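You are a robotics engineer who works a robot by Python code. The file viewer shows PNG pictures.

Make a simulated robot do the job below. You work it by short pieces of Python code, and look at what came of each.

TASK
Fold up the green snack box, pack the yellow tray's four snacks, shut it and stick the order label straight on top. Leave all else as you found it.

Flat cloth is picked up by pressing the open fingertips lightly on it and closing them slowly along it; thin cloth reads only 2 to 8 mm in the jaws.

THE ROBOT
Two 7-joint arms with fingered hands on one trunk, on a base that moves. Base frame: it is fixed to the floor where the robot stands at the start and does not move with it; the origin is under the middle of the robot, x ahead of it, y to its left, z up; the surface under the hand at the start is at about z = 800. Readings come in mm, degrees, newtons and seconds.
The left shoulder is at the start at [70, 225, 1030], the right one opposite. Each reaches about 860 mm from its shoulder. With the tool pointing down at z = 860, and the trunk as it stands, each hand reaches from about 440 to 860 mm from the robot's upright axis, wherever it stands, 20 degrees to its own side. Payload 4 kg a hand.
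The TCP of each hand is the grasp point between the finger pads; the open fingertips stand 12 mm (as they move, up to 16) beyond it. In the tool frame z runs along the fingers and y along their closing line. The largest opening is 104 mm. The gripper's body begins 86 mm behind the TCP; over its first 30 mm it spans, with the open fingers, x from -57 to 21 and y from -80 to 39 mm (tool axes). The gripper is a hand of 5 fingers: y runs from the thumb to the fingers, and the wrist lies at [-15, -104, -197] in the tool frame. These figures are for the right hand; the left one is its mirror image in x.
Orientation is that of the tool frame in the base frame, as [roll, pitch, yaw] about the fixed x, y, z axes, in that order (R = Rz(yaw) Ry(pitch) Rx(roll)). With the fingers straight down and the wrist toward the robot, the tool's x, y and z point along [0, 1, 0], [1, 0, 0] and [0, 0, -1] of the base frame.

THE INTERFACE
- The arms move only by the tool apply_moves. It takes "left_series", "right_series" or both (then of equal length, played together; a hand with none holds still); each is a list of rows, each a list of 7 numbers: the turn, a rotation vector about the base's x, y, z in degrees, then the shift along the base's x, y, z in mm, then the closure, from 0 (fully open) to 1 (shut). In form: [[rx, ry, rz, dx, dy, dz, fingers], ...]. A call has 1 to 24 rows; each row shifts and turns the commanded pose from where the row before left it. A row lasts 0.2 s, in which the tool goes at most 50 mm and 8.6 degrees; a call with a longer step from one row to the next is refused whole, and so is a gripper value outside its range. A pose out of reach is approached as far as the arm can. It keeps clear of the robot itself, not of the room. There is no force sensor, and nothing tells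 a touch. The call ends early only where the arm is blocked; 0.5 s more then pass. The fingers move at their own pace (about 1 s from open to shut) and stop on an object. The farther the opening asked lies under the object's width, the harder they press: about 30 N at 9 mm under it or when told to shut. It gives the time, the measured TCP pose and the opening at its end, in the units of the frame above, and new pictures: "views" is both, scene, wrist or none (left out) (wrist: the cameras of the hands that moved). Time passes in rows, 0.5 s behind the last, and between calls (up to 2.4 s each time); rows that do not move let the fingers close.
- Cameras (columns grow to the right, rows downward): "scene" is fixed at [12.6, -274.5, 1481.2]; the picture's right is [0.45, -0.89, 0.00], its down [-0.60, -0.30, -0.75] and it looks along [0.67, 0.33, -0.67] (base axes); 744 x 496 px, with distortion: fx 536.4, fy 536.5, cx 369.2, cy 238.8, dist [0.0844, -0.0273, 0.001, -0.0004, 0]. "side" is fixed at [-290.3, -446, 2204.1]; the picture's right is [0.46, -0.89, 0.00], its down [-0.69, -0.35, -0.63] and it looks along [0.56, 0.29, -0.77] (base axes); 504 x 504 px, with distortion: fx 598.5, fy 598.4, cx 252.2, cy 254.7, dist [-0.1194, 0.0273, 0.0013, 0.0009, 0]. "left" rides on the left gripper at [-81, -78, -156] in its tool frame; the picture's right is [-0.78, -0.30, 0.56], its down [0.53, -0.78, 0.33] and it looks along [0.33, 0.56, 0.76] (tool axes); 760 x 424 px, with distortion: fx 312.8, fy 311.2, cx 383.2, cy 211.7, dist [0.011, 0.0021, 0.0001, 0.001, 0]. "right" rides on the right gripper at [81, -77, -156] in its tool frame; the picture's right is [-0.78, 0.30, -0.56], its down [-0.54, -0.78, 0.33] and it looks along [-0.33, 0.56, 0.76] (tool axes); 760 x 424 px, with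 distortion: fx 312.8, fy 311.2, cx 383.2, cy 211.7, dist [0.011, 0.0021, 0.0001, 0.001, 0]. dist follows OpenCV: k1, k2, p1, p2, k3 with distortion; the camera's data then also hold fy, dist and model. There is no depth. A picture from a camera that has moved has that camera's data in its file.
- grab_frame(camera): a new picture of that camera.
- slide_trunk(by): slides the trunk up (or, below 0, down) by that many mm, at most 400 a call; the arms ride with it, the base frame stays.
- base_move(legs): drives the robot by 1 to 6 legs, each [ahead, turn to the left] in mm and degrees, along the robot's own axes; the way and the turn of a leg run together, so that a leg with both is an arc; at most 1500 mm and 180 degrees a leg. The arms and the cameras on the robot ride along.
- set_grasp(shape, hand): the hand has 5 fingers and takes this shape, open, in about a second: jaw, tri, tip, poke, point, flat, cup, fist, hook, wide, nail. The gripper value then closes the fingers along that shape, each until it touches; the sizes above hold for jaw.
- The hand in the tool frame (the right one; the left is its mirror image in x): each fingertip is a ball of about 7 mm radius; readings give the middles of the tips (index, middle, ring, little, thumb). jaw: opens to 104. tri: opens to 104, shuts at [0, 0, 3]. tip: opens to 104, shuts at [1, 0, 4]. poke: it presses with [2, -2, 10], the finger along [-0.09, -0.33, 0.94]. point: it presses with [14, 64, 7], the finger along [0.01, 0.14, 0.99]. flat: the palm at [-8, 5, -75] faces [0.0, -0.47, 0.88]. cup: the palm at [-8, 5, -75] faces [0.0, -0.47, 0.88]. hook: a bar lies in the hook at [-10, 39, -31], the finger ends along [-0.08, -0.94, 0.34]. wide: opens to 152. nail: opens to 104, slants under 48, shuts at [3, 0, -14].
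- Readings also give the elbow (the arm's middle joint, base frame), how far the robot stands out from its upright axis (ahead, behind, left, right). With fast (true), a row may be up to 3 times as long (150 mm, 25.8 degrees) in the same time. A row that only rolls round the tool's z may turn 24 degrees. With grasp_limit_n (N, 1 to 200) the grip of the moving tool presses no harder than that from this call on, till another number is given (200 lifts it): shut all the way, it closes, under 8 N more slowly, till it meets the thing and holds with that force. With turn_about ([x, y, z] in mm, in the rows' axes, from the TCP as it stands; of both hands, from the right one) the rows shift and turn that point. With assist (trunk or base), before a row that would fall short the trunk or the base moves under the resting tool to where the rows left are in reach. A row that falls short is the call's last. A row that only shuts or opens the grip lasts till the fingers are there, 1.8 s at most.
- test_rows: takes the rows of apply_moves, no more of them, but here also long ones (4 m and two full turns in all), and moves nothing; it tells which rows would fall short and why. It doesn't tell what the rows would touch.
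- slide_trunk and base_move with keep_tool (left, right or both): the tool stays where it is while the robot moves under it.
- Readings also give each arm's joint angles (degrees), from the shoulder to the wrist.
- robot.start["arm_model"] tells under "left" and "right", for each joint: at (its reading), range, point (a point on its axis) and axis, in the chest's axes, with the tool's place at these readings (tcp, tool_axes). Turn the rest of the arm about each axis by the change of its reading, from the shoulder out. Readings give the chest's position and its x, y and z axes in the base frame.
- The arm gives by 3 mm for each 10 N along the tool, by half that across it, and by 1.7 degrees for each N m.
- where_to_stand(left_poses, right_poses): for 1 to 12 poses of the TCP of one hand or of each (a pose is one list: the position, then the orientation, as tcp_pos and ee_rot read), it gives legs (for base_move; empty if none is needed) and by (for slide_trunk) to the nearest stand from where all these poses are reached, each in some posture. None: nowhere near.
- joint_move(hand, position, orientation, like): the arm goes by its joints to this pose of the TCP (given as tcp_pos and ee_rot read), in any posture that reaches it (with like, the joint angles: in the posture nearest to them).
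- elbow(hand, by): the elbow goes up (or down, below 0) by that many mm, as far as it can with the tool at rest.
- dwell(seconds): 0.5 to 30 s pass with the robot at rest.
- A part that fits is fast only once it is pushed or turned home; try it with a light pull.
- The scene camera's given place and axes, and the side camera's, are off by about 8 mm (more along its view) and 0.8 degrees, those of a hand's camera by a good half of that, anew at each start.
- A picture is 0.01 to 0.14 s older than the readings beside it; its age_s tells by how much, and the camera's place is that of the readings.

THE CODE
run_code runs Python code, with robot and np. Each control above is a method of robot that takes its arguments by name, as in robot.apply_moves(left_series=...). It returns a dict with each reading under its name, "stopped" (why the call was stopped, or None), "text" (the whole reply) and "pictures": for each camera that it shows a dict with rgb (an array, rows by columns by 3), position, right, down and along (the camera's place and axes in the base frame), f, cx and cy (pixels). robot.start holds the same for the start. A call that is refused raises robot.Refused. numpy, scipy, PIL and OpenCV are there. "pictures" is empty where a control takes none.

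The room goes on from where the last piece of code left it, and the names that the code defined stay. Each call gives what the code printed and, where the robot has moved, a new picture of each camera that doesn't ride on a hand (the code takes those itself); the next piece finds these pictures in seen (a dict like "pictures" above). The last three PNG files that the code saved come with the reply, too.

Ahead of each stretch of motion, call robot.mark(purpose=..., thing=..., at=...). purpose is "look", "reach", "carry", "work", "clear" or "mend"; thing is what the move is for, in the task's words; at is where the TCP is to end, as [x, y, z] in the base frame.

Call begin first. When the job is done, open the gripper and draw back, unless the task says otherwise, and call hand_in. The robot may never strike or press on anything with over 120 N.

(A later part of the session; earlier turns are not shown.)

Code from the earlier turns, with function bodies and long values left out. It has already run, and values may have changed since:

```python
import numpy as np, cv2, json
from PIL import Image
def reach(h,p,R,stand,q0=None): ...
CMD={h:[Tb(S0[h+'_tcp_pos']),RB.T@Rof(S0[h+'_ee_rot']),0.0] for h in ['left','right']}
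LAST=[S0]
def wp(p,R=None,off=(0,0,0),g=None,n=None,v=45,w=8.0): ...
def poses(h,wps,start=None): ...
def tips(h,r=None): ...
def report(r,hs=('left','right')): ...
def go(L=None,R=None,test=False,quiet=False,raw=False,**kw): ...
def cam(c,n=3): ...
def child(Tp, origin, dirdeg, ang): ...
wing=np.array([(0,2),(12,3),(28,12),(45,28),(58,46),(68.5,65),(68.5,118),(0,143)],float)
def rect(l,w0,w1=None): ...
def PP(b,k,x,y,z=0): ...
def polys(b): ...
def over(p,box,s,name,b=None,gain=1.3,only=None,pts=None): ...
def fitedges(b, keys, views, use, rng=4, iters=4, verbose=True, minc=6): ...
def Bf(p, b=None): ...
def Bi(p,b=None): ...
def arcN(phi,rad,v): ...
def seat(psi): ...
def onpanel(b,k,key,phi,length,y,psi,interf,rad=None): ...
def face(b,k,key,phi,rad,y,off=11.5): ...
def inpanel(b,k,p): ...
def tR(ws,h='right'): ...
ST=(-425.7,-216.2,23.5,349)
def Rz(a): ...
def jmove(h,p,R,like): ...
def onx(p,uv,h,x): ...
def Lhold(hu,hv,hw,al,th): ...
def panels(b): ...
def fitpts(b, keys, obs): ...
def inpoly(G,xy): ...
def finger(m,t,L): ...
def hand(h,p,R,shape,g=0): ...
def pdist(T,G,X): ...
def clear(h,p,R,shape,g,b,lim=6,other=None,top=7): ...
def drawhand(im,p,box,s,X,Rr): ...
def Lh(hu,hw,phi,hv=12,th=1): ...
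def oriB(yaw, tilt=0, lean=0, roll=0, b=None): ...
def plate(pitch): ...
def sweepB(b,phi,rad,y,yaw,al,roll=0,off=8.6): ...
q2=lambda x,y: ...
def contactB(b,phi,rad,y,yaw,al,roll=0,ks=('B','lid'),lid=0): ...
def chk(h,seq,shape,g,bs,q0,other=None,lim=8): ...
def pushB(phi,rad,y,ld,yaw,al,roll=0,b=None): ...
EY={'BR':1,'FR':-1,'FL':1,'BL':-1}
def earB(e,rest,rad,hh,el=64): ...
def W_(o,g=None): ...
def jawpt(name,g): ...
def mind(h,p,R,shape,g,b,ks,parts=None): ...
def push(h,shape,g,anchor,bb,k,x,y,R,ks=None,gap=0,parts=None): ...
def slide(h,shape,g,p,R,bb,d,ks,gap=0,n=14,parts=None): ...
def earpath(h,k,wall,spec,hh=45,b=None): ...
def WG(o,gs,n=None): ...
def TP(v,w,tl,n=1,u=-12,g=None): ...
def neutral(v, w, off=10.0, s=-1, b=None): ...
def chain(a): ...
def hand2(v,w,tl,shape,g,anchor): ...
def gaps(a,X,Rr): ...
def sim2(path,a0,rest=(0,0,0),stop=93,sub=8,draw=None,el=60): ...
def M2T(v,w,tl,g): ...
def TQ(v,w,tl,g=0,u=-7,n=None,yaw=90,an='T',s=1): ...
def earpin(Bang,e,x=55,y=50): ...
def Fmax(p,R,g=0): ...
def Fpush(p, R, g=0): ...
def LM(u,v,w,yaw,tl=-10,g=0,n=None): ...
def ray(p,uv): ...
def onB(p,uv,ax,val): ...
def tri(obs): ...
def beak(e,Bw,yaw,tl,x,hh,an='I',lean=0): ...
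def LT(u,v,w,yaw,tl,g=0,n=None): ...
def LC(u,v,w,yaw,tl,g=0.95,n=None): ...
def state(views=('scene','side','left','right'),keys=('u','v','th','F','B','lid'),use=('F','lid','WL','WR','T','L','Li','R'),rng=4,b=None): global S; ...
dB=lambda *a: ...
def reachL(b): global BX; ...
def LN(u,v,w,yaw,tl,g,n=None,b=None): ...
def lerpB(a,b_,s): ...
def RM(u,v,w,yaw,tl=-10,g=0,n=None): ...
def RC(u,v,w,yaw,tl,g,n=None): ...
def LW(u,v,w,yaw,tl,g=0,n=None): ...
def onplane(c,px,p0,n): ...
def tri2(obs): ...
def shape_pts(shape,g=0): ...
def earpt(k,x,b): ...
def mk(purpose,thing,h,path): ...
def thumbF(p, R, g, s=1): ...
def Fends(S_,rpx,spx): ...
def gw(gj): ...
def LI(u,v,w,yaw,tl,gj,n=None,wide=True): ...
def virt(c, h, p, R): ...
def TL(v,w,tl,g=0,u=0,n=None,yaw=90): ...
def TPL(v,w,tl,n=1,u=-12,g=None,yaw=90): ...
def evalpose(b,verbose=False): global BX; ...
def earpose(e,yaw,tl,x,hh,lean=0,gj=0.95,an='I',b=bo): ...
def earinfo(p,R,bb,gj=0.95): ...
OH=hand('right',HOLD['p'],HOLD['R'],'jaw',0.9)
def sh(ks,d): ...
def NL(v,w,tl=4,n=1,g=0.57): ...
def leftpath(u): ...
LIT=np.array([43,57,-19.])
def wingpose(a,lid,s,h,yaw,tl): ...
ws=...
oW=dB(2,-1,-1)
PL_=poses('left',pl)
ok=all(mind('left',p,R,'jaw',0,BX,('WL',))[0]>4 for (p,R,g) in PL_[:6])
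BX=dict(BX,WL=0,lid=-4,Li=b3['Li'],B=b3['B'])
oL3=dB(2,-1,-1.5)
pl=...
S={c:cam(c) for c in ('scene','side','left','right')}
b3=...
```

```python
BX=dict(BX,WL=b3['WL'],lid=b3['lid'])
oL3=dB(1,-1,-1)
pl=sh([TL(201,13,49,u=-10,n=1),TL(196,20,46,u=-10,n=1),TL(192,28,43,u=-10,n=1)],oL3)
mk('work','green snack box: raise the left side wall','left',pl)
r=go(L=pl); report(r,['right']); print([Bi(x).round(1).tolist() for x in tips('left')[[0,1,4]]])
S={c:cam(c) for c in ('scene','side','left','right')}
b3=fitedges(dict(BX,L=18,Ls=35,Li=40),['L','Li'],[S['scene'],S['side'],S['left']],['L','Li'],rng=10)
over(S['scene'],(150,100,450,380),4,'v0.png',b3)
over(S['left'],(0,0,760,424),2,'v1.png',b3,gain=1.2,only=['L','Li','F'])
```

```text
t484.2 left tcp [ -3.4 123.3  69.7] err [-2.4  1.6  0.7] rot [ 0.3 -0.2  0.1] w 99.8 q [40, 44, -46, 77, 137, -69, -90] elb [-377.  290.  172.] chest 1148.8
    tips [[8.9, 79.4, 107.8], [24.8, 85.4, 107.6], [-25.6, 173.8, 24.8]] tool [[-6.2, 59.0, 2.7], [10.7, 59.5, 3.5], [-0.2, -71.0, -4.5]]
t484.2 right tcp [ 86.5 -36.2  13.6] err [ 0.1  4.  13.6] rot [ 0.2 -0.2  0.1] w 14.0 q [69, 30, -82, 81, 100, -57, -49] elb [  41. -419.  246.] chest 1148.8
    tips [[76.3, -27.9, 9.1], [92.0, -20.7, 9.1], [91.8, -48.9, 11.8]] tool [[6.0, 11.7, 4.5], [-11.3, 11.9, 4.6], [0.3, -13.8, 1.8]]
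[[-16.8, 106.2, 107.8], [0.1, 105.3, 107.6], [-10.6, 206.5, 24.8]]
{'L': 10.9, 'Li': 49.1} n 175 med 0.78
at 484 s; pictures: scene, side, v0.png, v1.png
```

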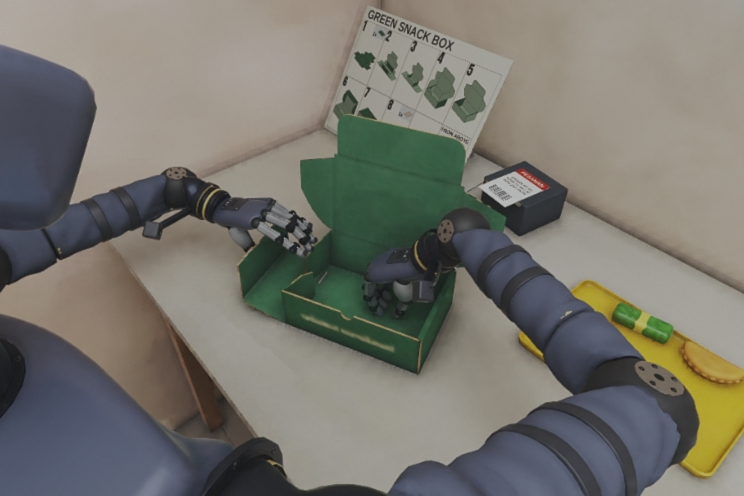

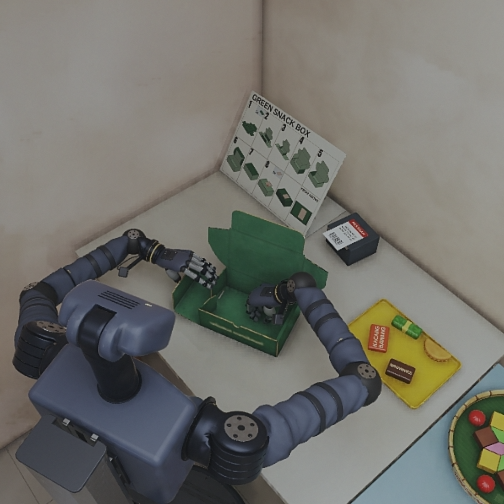

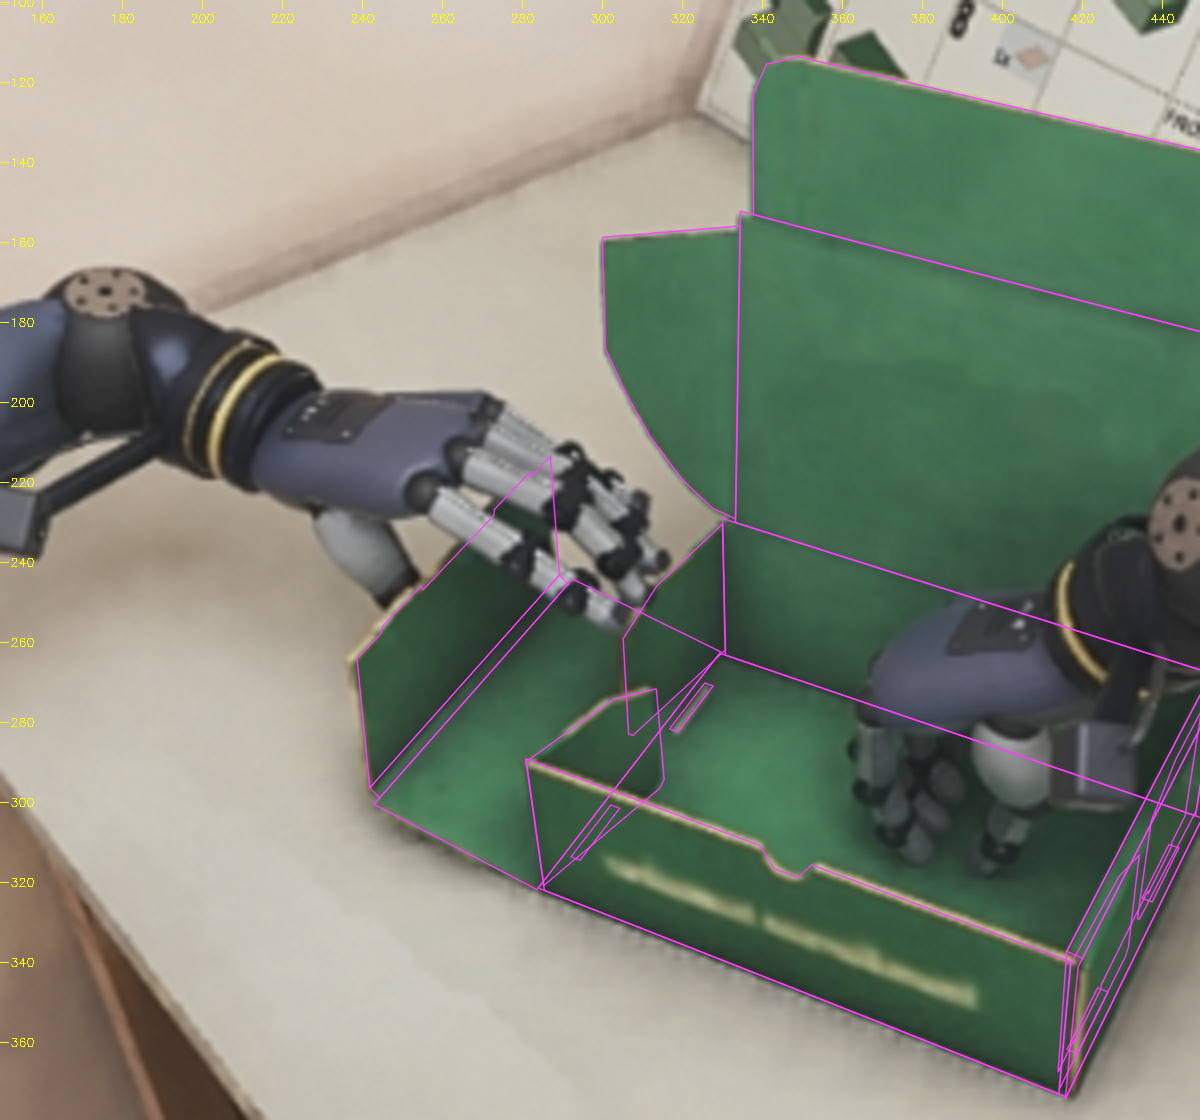

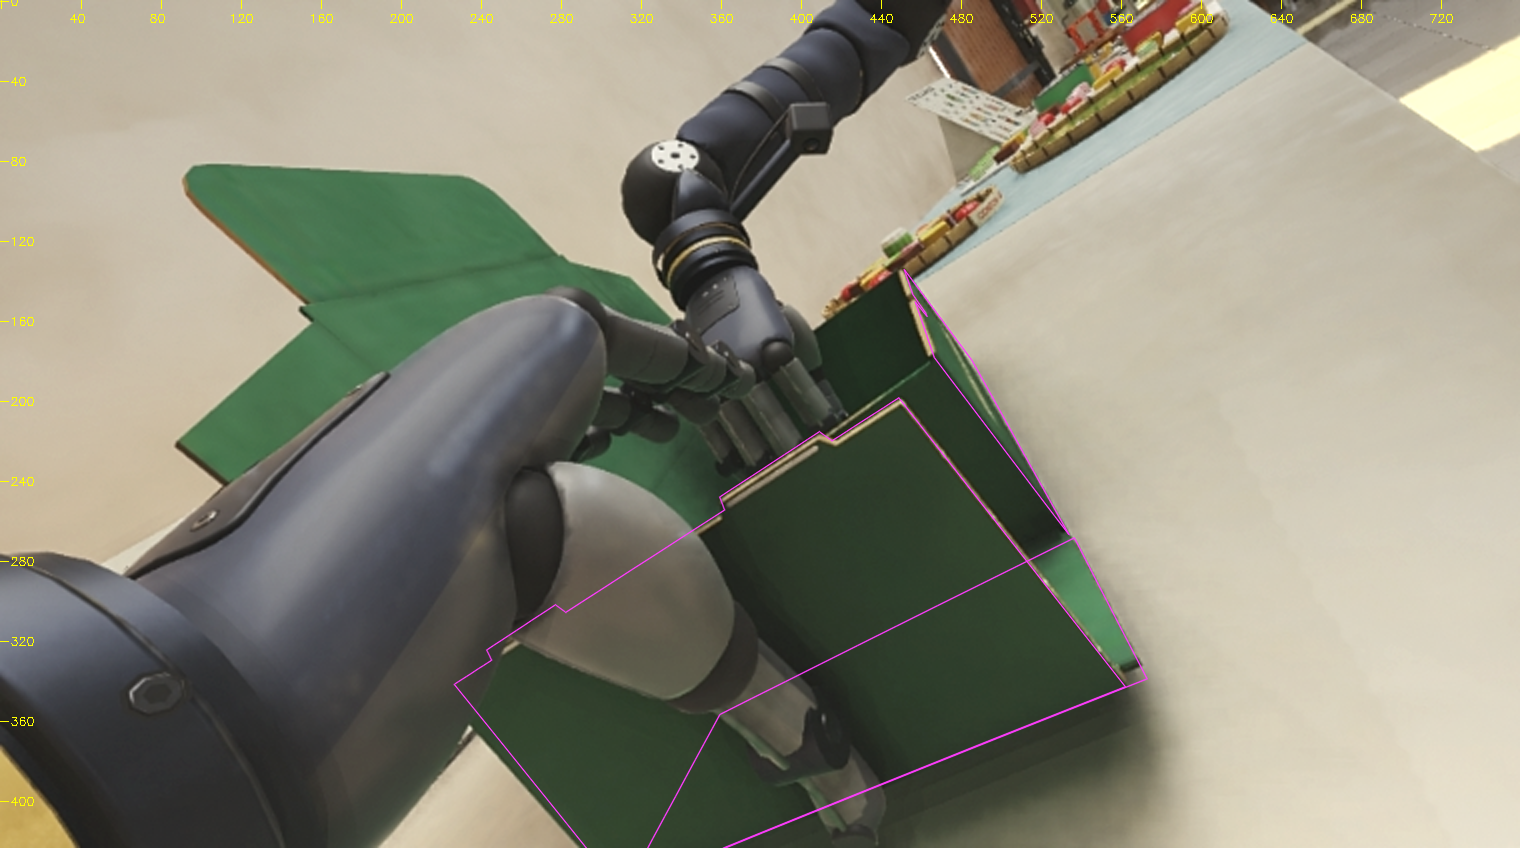

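```python
def arcL(ang,rad,tl,g=0,n=1,u=-9): return TL(117.5+rad*np.cos(np.radians(ang)),2+rad*np.sin(np.radians(ang)),tl,g=g,u=u,n=n)
pl=sh([arcL(30,80,44),arcL(42,80,45),arcL(54,79,46),arcL(64,78,47)],oL3)
mk('work','green snack box: raise the left side wall','left',pl)
r=go(L=pl); report(r,['right']); print([Bi(x).round(1).tolist() for x in tips('left')[[0,1,4]]])
S={c:cam(c) for c in ('scene','side','left','right')}
b3=dict(BX,L=58,Ls=25,Li=33)
over(S['scene'],(180,100,480,380),4,'v0.png',b3,only=['L','Li','F','WL'])
over(S['left'],(0,0,760,424),2,'v1.png',b3,gain=1.2,only=['L','Li','F'])
over(S['right'],(0,0,760,424),2,'v2.png',b3,gain=1.3,only=['L','Li','F'])
```

```text
t485.5 left tcp [ 13.9  87.5 118. ] err [-0.9 -0.5  2. ] rot [0.7 0.4 0. ] w 94.6 q [42, 42, -45, 83, 137, -64, -83] elb [-367.  289.  171.] chest 1149.3
    tips [[25.5, 45.8, 158.7], [41.4, 51.8, 158.5], [-1.8, 131.6, 72.1]] tool [[-6.2, 59.0, 2.7], [10.7, 59.5, 3.5], [3.4, -65.5, -2.0]]
t485.5 right tcp [ 87.  -36.7  12.6] err [ 0.7  3.5 12.6] rot [ 0.3 -0.2  0.1] w 11.9 q [69, 30, -82, 81, 100, -57, -49] elb [  41. -419.  246.] chest 1149.3
    tips [[76.8, -28.4, 8.1], [92.6, -21.3, 8.1], [92.2, -48.2, 9.5]] tool [[6.0, 11.7, 4.5], [-11.3, 11.9, 4.6], [-0.1, -12.6, 3.1]]
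[[-15.2, 68.7, 158.7], [1.7, 67.8, 158.5], [-5.7, 158.3, 72.1]]
at 491 s; pictures: scene, side, v0.png, v1.png, v2.png
```

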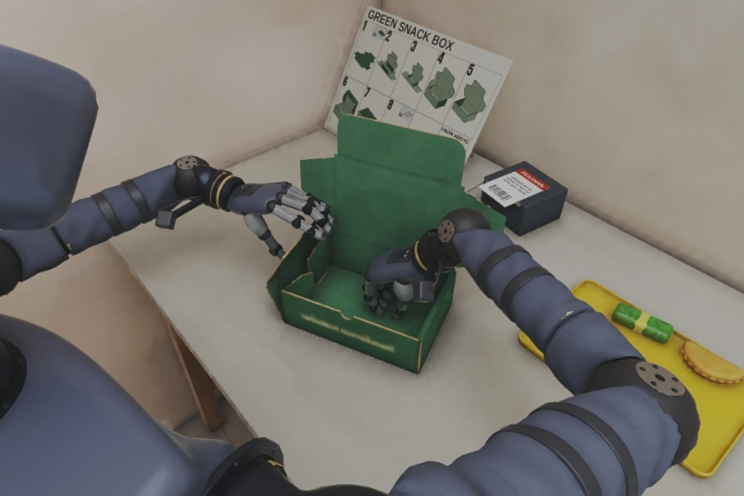

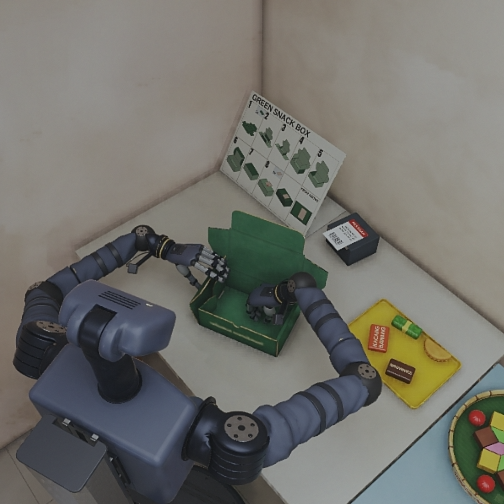

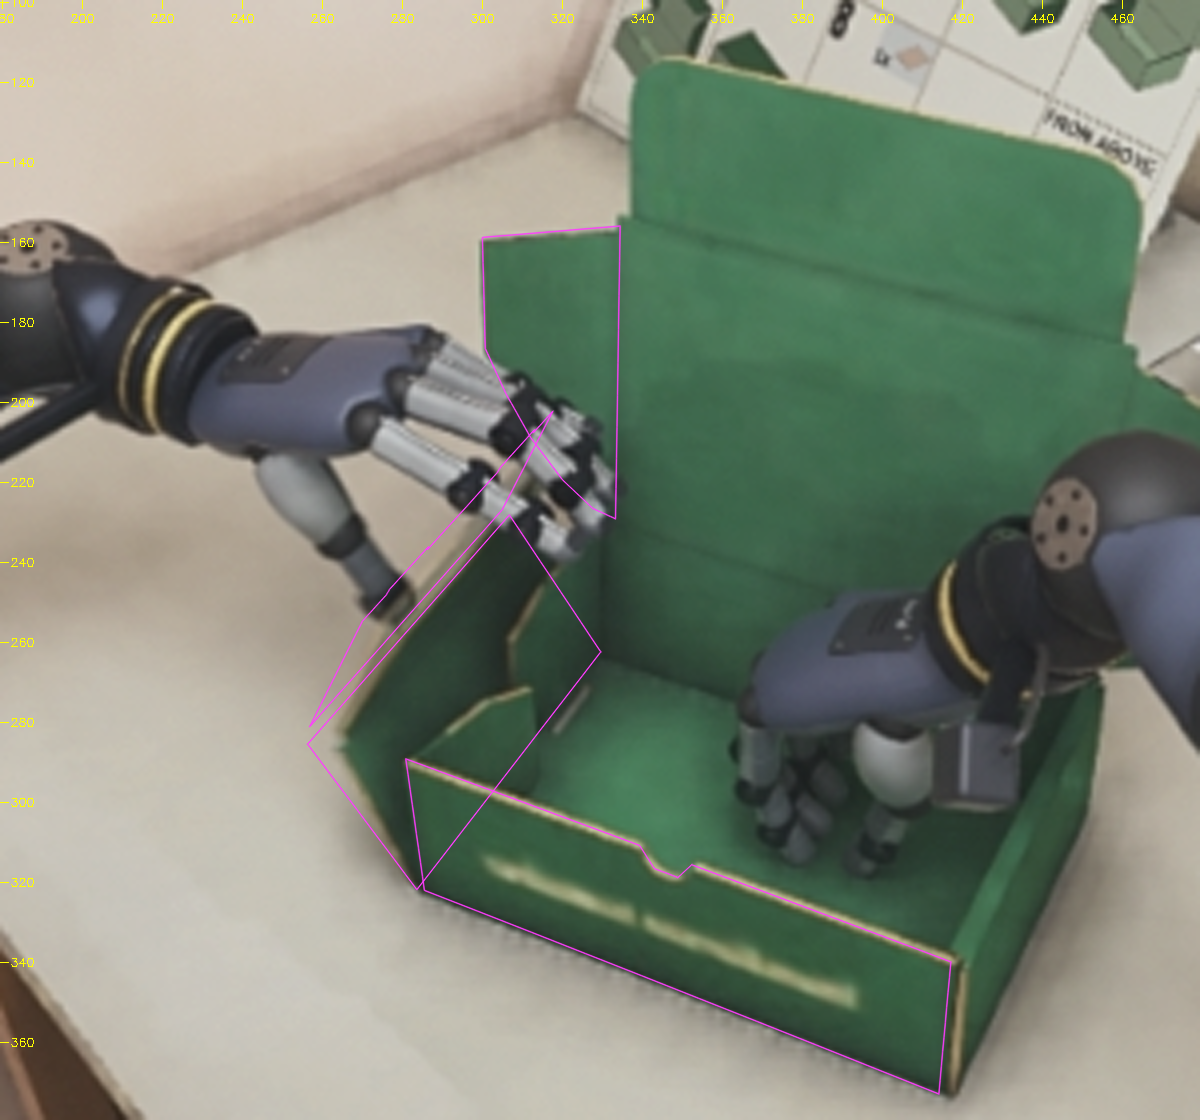

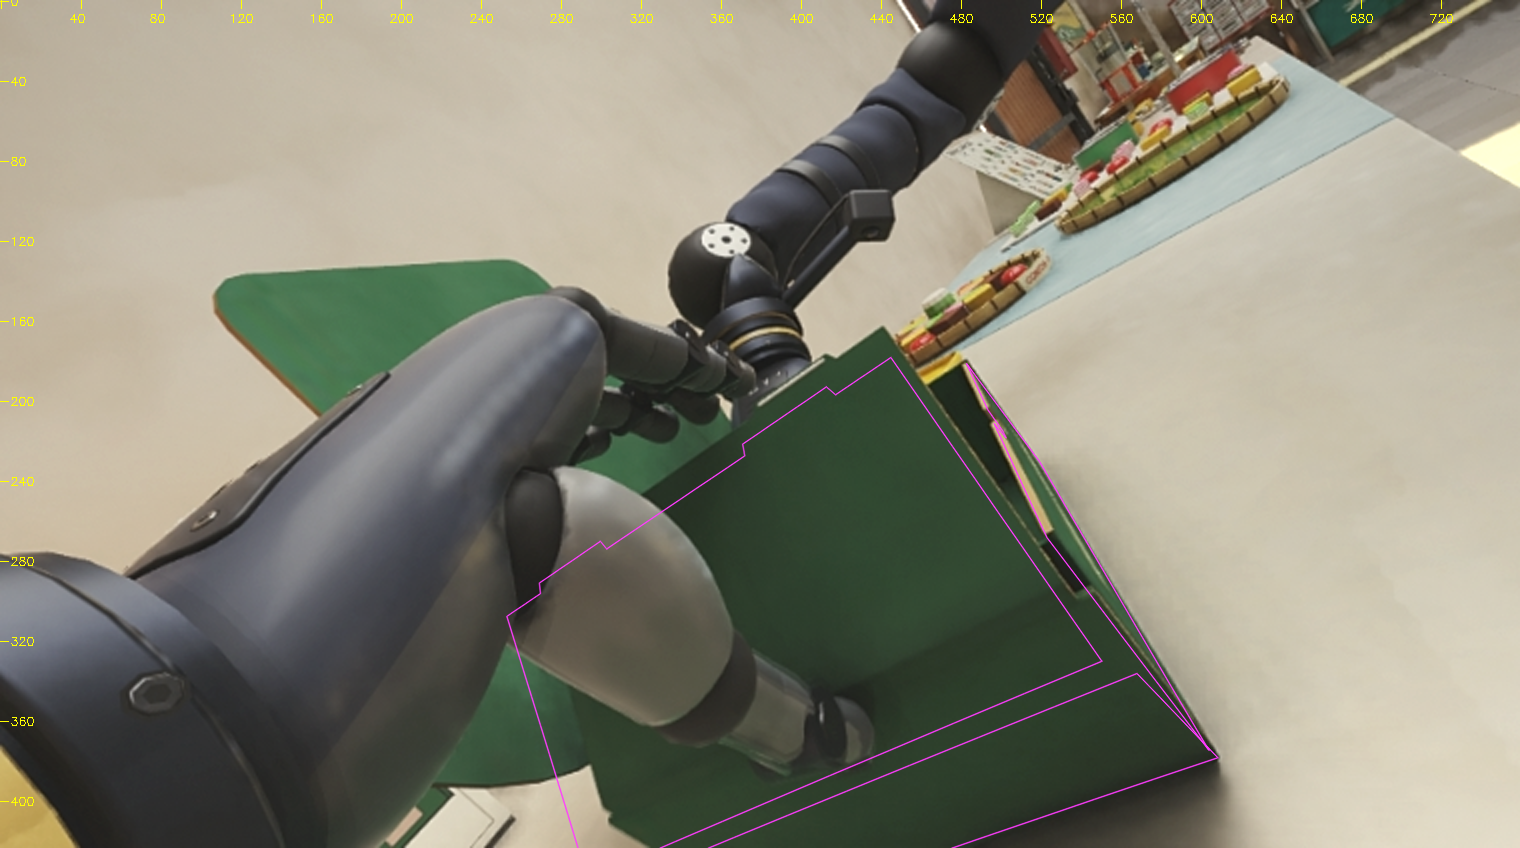

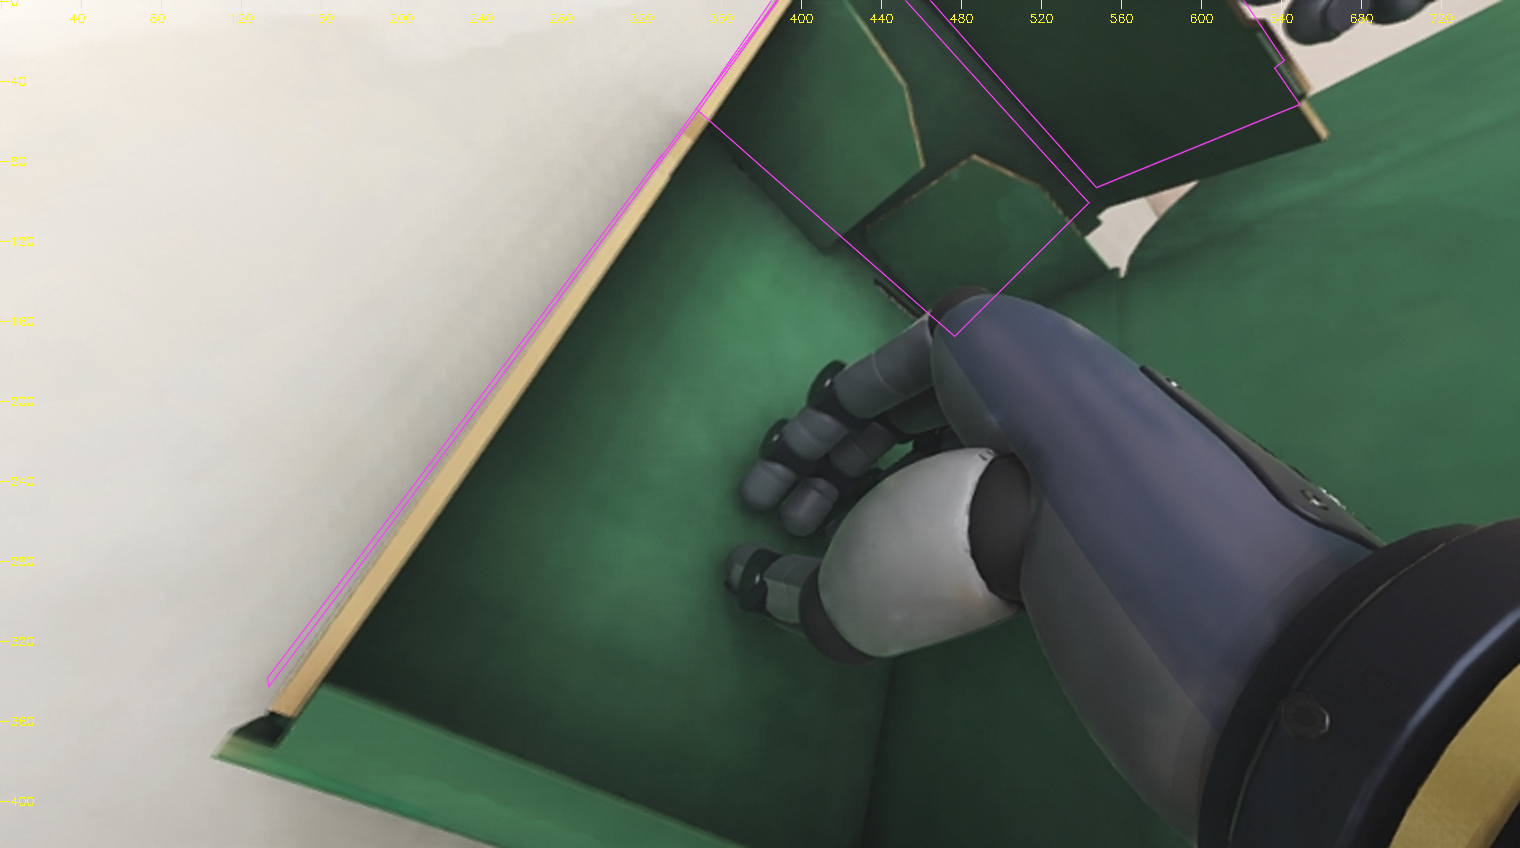

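```python
C={c:cam(c) for c in ['scene','side','left','right']}
Image.fromarray(np.clip(C['scene']['rgb']*1.2,0,255).astype(np.uint8)).resize((1488,992),Image.BICUBIC).save('a.png')
Image.fromarray(np.clip(C['left']['rgb']*1.2,0,255).astype(np.uint8)).resize((1520,848),Image.BICUBIC).save('b.png')
Image.fromarray(np.clip(C['right']['rgb']*1.2,0,255).astype(np.uint8)).resize((1520,848),Image.BICUBIC).save('c.png')
```

```text
at 498 s; pictures: a.png, b.png, c.png
```

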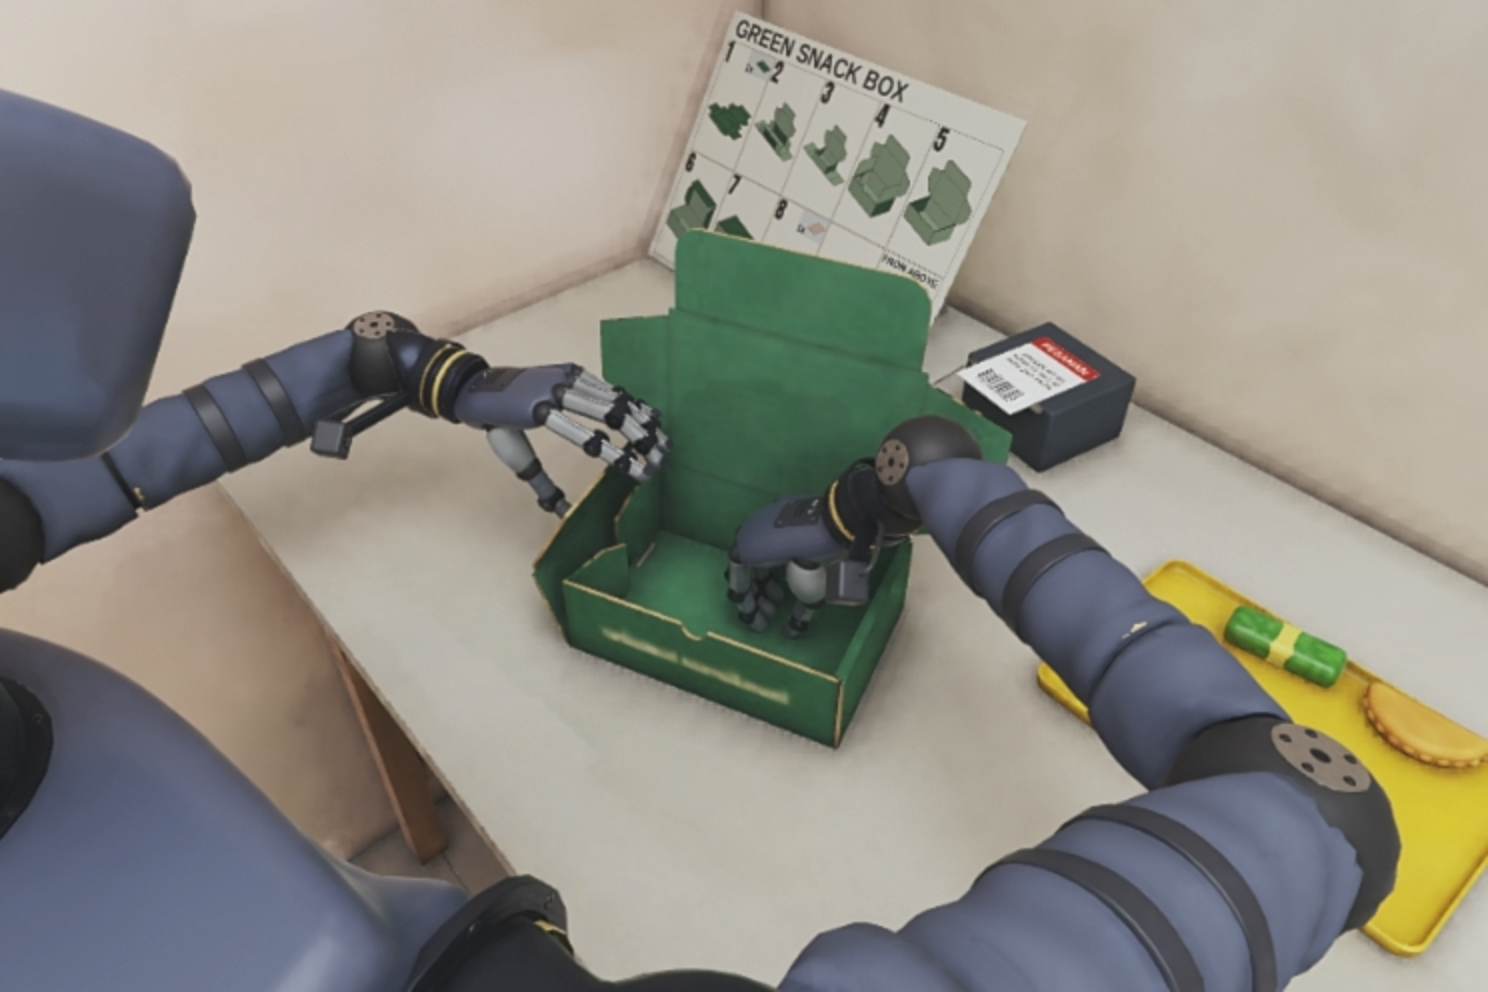

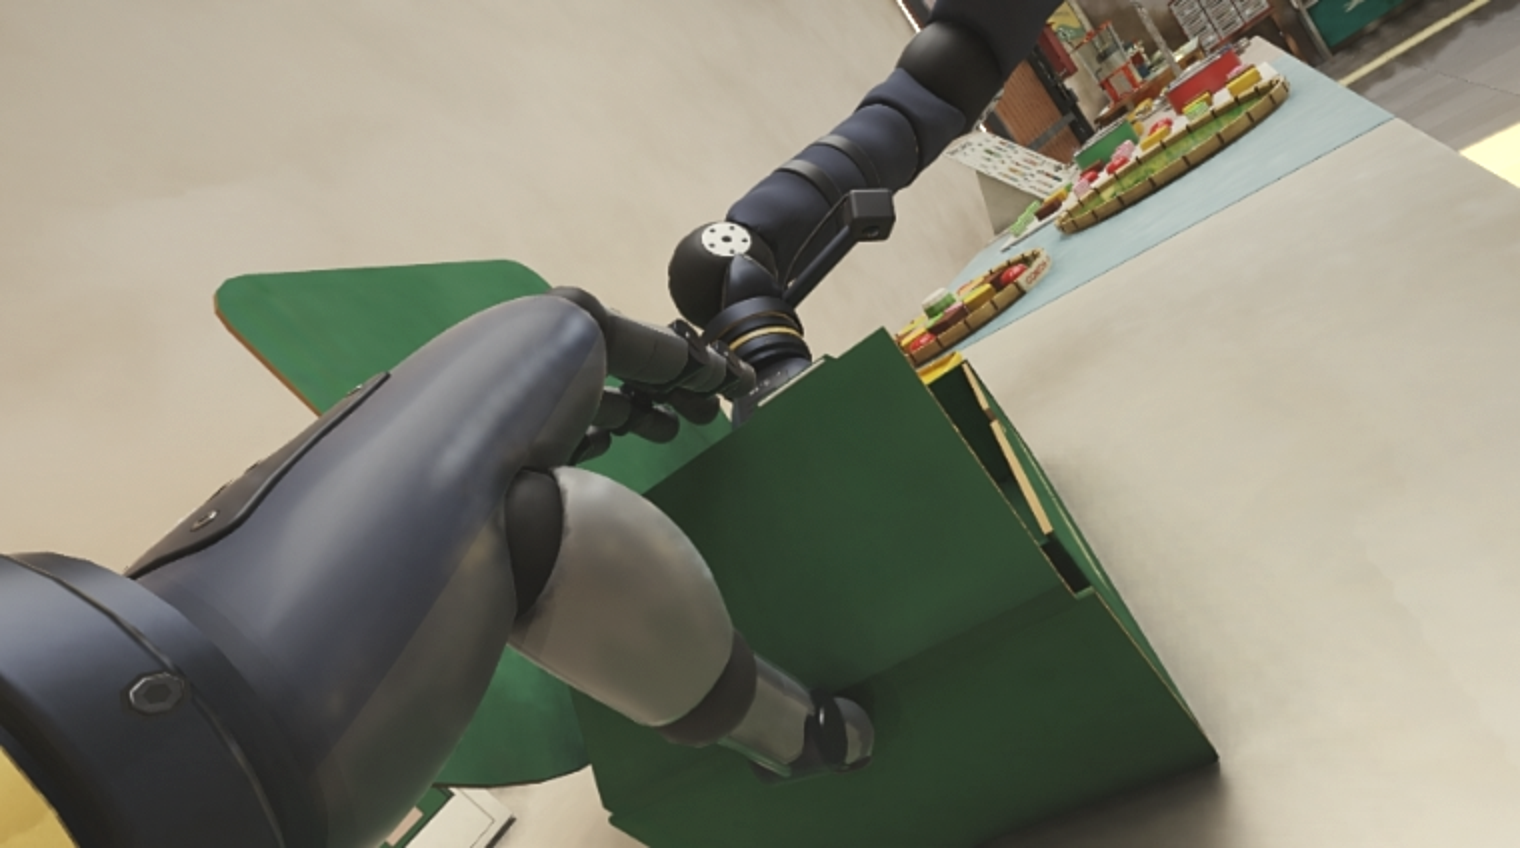

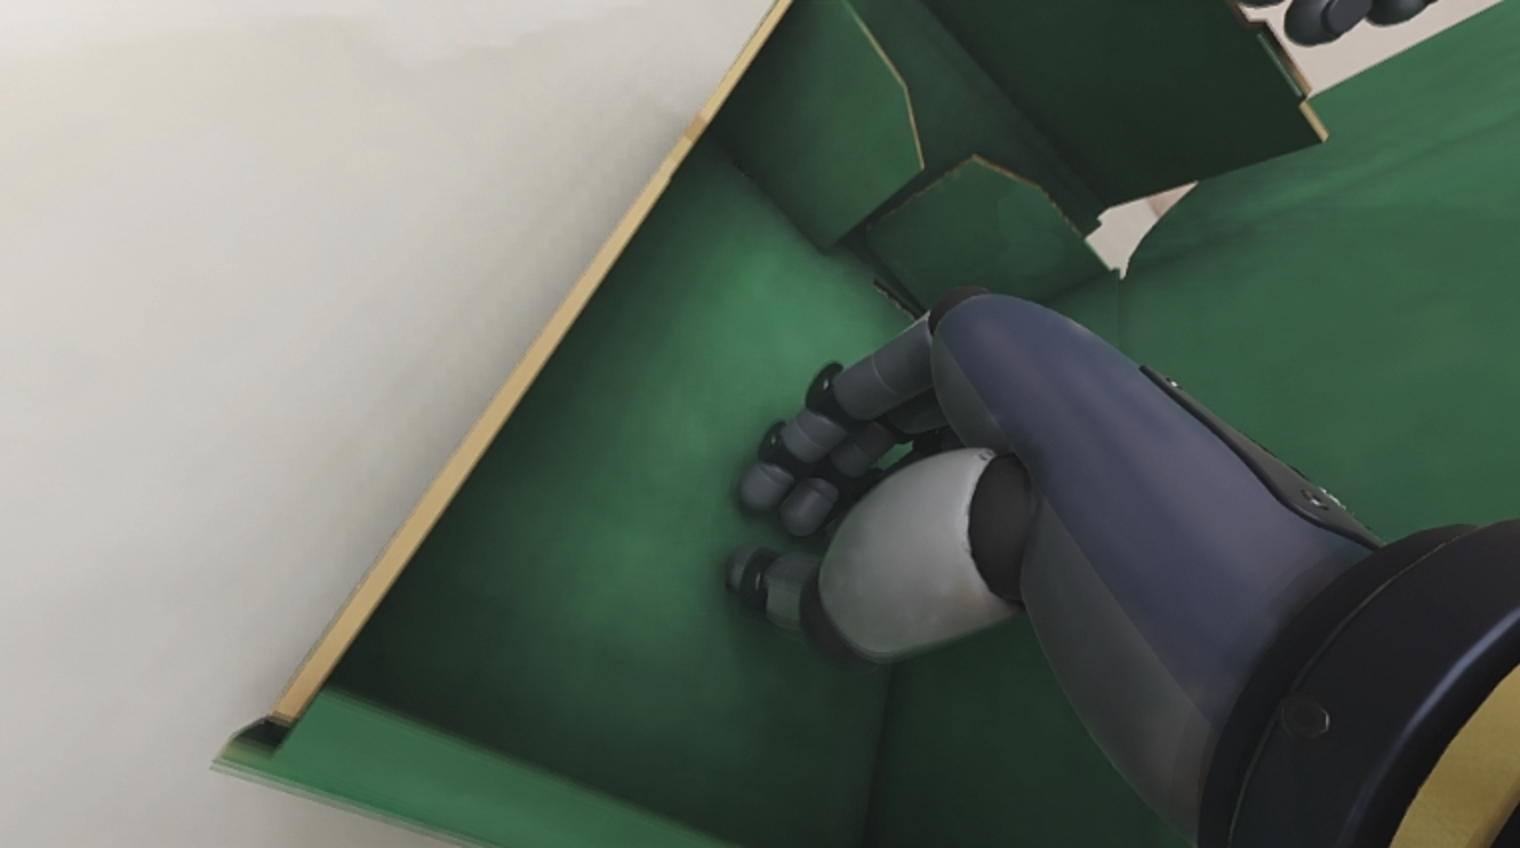

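```python
b0=dict(BX,L=66,Ls=28,Li=28)
V=[C['scene'],C['side'],C['left'],C['right']]
b1=fitedges(b0,['u','v','th','L','Ls','Li'],V,['F','L','Li','R','lid','T','WL'],rng=6)
b1=fitedges(b1,['u','v','th','L','Ls','Li','F','B','lid','FL','BL'],V,['F','L','Li','R','lid','T','WL','FL','BL'],rng=4)
over(C['scene'],(240,100,520,390),4,'a.png',b1)
over(C['left'],(200,100,700,424),3,'b.png',b1)
over(C['right'],(80,0,760,424),2,'c.png',b1)
```

```text
{'u': 67.5, 'v': -12.3, 'th': 24.1, 'L': 73.3, 'Ls': -4.5, 'Li': 53.2} n 936 med 1.01
{'u': 67.6, 'v': -12.2, 'th': 24.1, 'L': 74.2, 'Ls': -18.2, 'Li': 65.9, 'F': 89.9, 'B': 83.5, 'lid': -0.3, 'FL': 102.5, 'BL': 89.8} n 959 med 0.52
at 498 s; pictures: a.png, b.png, c.png
```

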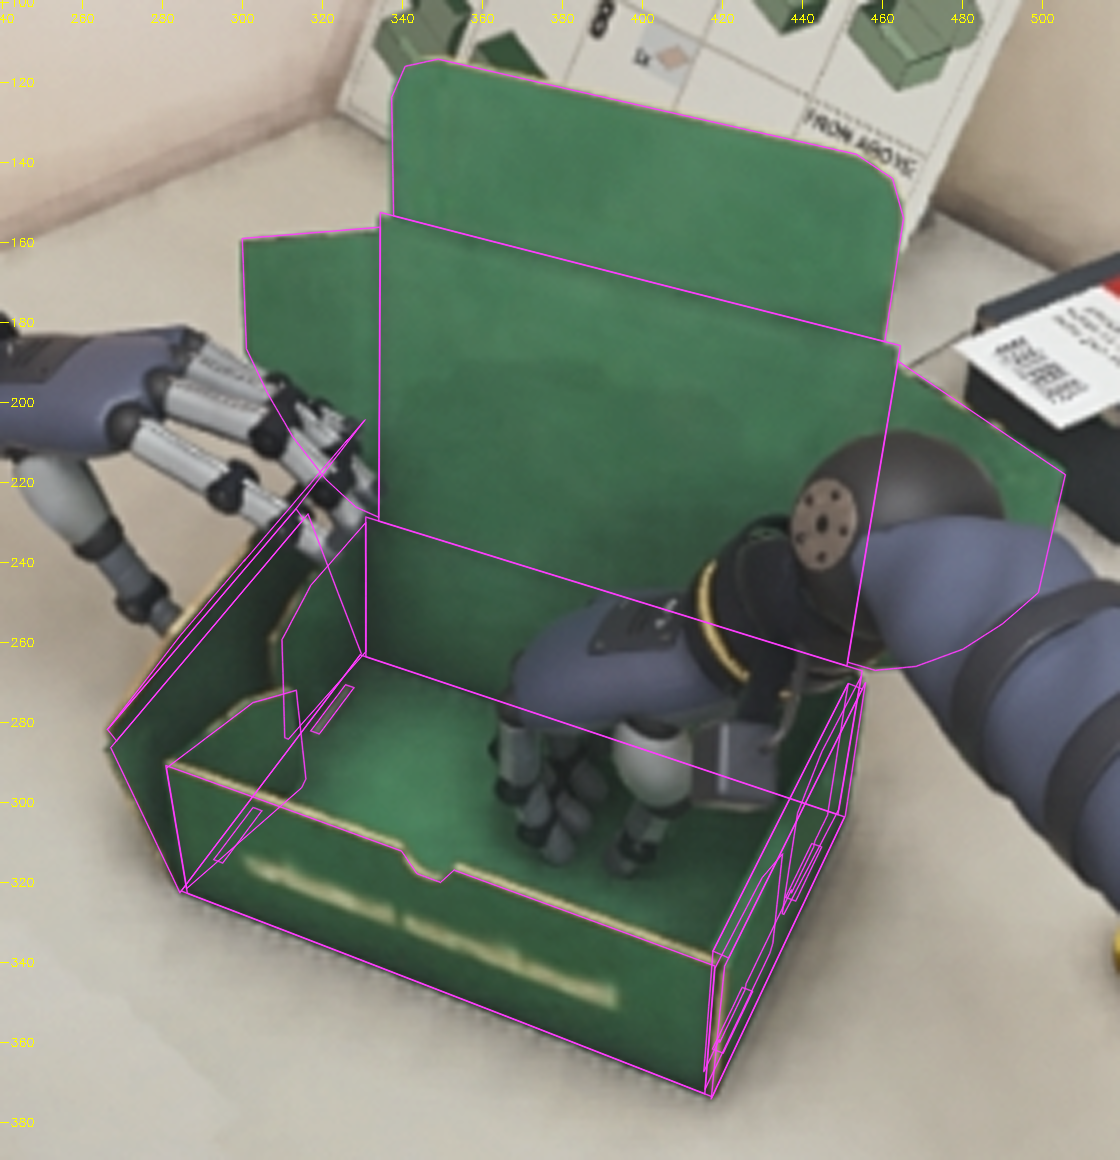

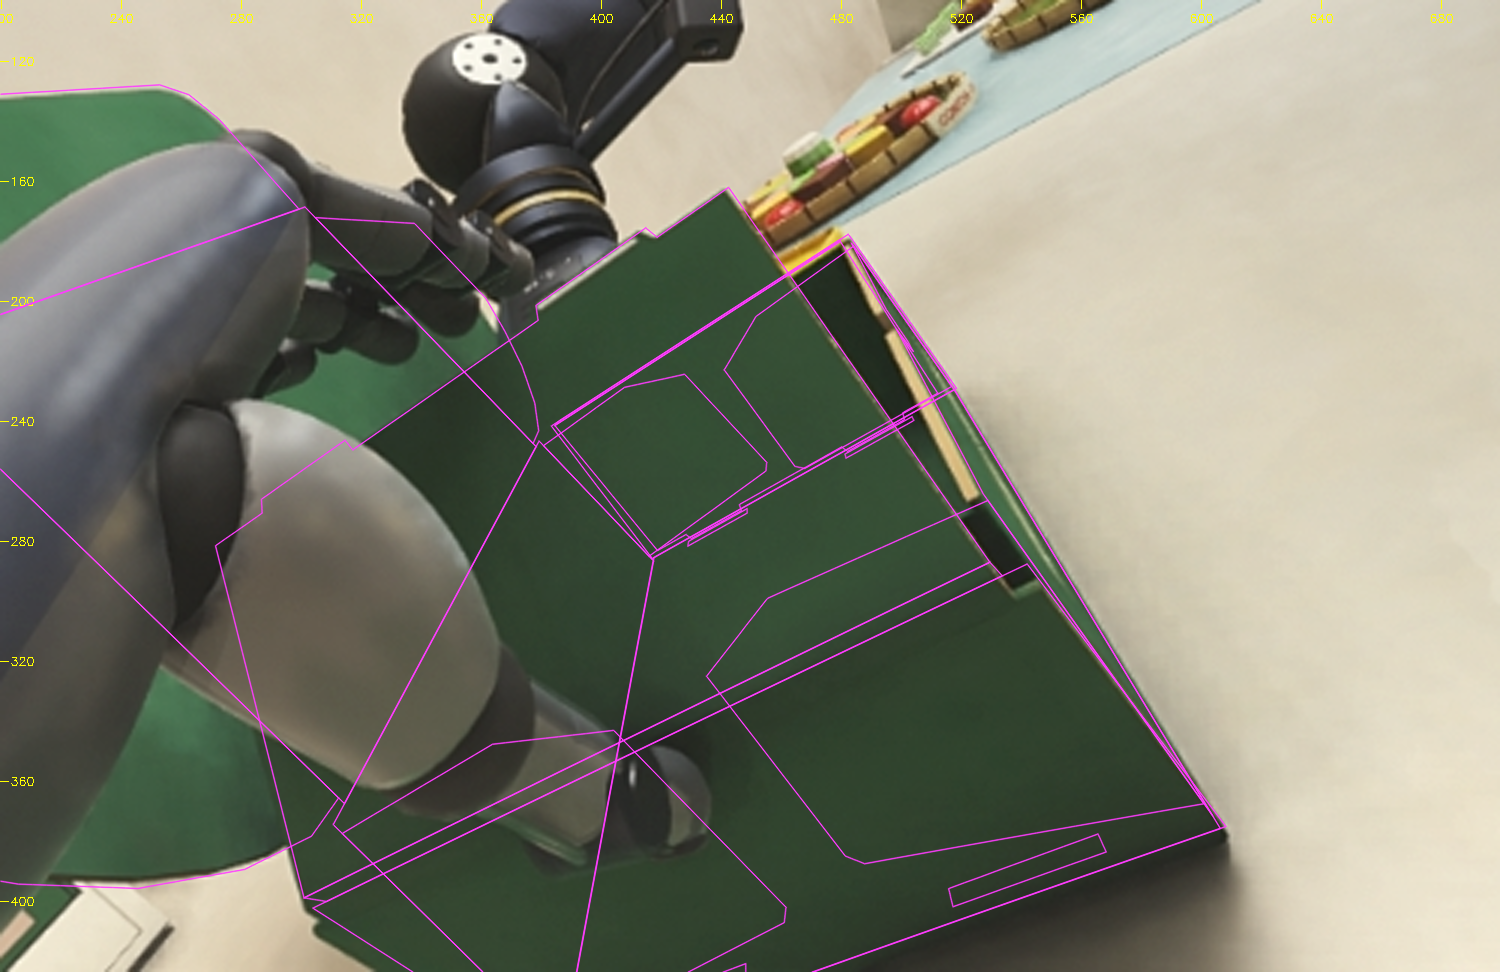

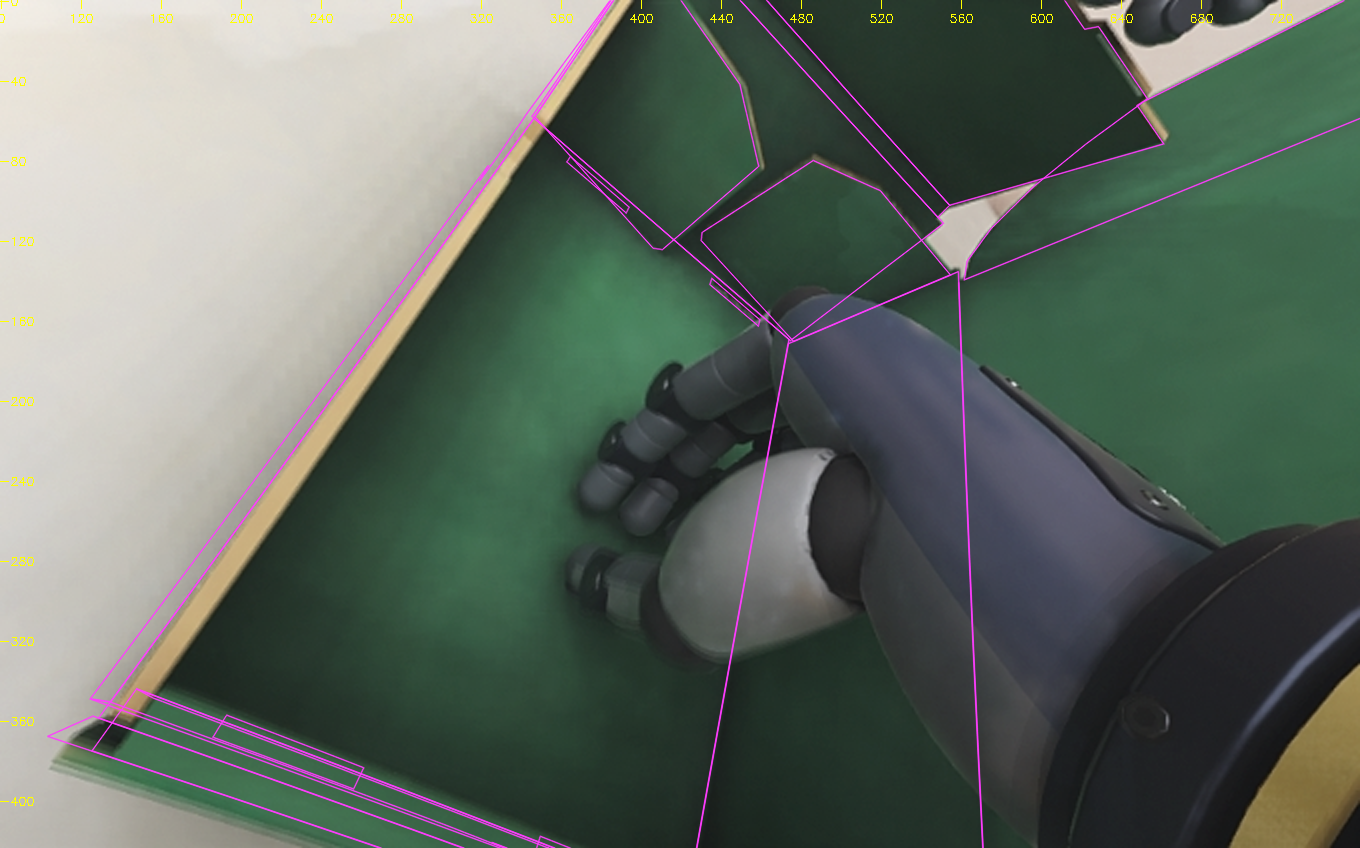

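```python
BX.update(u=b1['u'],v=b1['v'],th=b1['th'],F=91,B=85,lid=-2,FL=102,BL=88,L=66,Ls=25,Li=31)
print('L now',Bi(tips('left')[[0,1,4]]).round(1), 'tool',np.array(LAST[0]['left_fingertips']))
print('R now',Bi(tips('right')).round(1))
print(oL3)
pa=sh([arcL(70,73,47,n=1),arcL(76,67,47,n=1),TL(127,61,47,g=0.15,u=-9,n=1)],oL3)
for p,R,g in poses('left',pa):
    print(Bi(p).round(1),g,clear('left',p,R,'jaw',g,dict(BX,L=88,Ls=25,Li=31),lim=12,other=OH))
pb=sh([TL(127,61,47,g=0.55,u=-9,n=2),TL(127,60,33,g=.55,u=-9),TL(126,56,12,g=.55,u=-9),TL(126,53,6,g=.55,u=-9),TL(126.5,52,0,g=.55,u=-9)],oL3)
q=LAST[0]['left_joint angles']
for p,R,g in poses('left',pa+pb)[3:]:
    q,ep,er,_=reach('left',p,R,ST,q)
    I=Bi(p+R@(jawpt('I',g)*[-1,1,1]))
    print(Bi(p).round(1),round(g,2),'I',I.round(0),np.round(q),round(ep,1),clear('left',p,R,'jaw',g,dict(BX,L=90,Ls=60,Li=110),lim=12,other=OH))
```

```text
L now [[-14.7  70.2 158.7]
 [  2.2  69.1 158.5]
 [ -4.5 159.7  72.1]] tool [[ -6.2  59.    2.7]
 [ 10.7  59.5   3.5]
 [ 25.9  60.3   1.3]
 [ 42.7  55.8 -18.1]
 [  3.4 -65.5  -2. ]]
R now [[  1.8 -18.5   8.1]
 [ 19.1 -18.4   8.1]
 [ 35.8 -17.7  12.4]
 [ 49.3 -15.8  24.5]
 [  7.8 -42.9   9.5]]
[ 1.31722652 -0.51469826 -1.        ]
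[ -8.  102.3 114.5] 0.0 
[ -8.   93.6 110.9] 0.0 thumbtip/L:4 thumbtip/Ls:11 middletip/Li:12
[-8.  92.3 99.3] 0.15 middletip/Li:-5 indextip/Li:-5 ringtip/Li:-3 thumbtip/L:-2 thumbtip/BL:10 index/Li:10 thumbtip/Ls:11
[-8.  99.4 91.9] 0.35 I [-14.  69. 119.] [ 40.  40. -45.  81. 136. -64. -86.] 0.0 thumbtip/L:0 thumbtip/Li:9 thumbtip/BL:10
[ -8.  106.6  84.5] 0.55 I [-14.  83. 104.] [ 40.  40. -45.  79. 137. -65. -88.] 0.1 thumbtip/L:0 thumbtip/Li:9 thumbtip/BL:10
[ -8.  103.7  81.5] 0.55 I [-14.  78.  98.] [ 43.  42. -49.  82. 131. -62. -82.] 0.0 thumbtip/L:0 thumbtip/Li:9 thumbtip/BL:10
[ -8.  101.2  78.1] 0.55 I [-14.  74.  92.] [ 47.  43. -53.  85. 125. -60. -76.] 0.0 thumbtip/L:0 thumbtip/Li:9 thumbtip/BL:10
[-8.  98.8 73.6] 0.55 I [-14.  70.  84.] [ 52.  43. -57.  87. 119. -59. -69.] 0.0 thumbtip/L:-1 thumbtip/Li:9 thumbtip/BL:10
[-8.  96.7 68.9] 0.55 I [-14.  67.  75.] [ 56.  42. -62.  89. 113. -60. -62.] 0.0 thumbtip/L:-1 thumbtip/Li:9 thumbtip/BL:10
[-8. 95. 64.] 0.55 I [-14.  65.  67.] [ 60.  41. -66.  90. 106. -61. -55.] 0.0 thumbtip/L:-1 thumbtip/BL:9 thumbtip/Li:9 thumb/L:10 thumb/Ls:12
[-8.  94.3 57.8] 0.55 I [-14.  64.  57.] [ 63.  40. -69.  90. 101. -62. -50.] 0.0 thumbtip/L:-1 thumb/L:8 thumbtip/BL:9 thumb/Ls:9 thumbtip/Li:9 thumbtip/Ls:11
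[-8.  94.3 53.6] 0.55 I [-14.  64.  50.] [ 66.  38. -73.  90.  97. -65. -45.] 0.0 thumbtip/L:-1 thumb/L:6 thumb/Ls:7 thumbtip/BL:9 middle/OTHER:9 thumbtip/Ls:10 thumbtip/Li:10
at 498 s; pictures: none, as the robot has not moved
```

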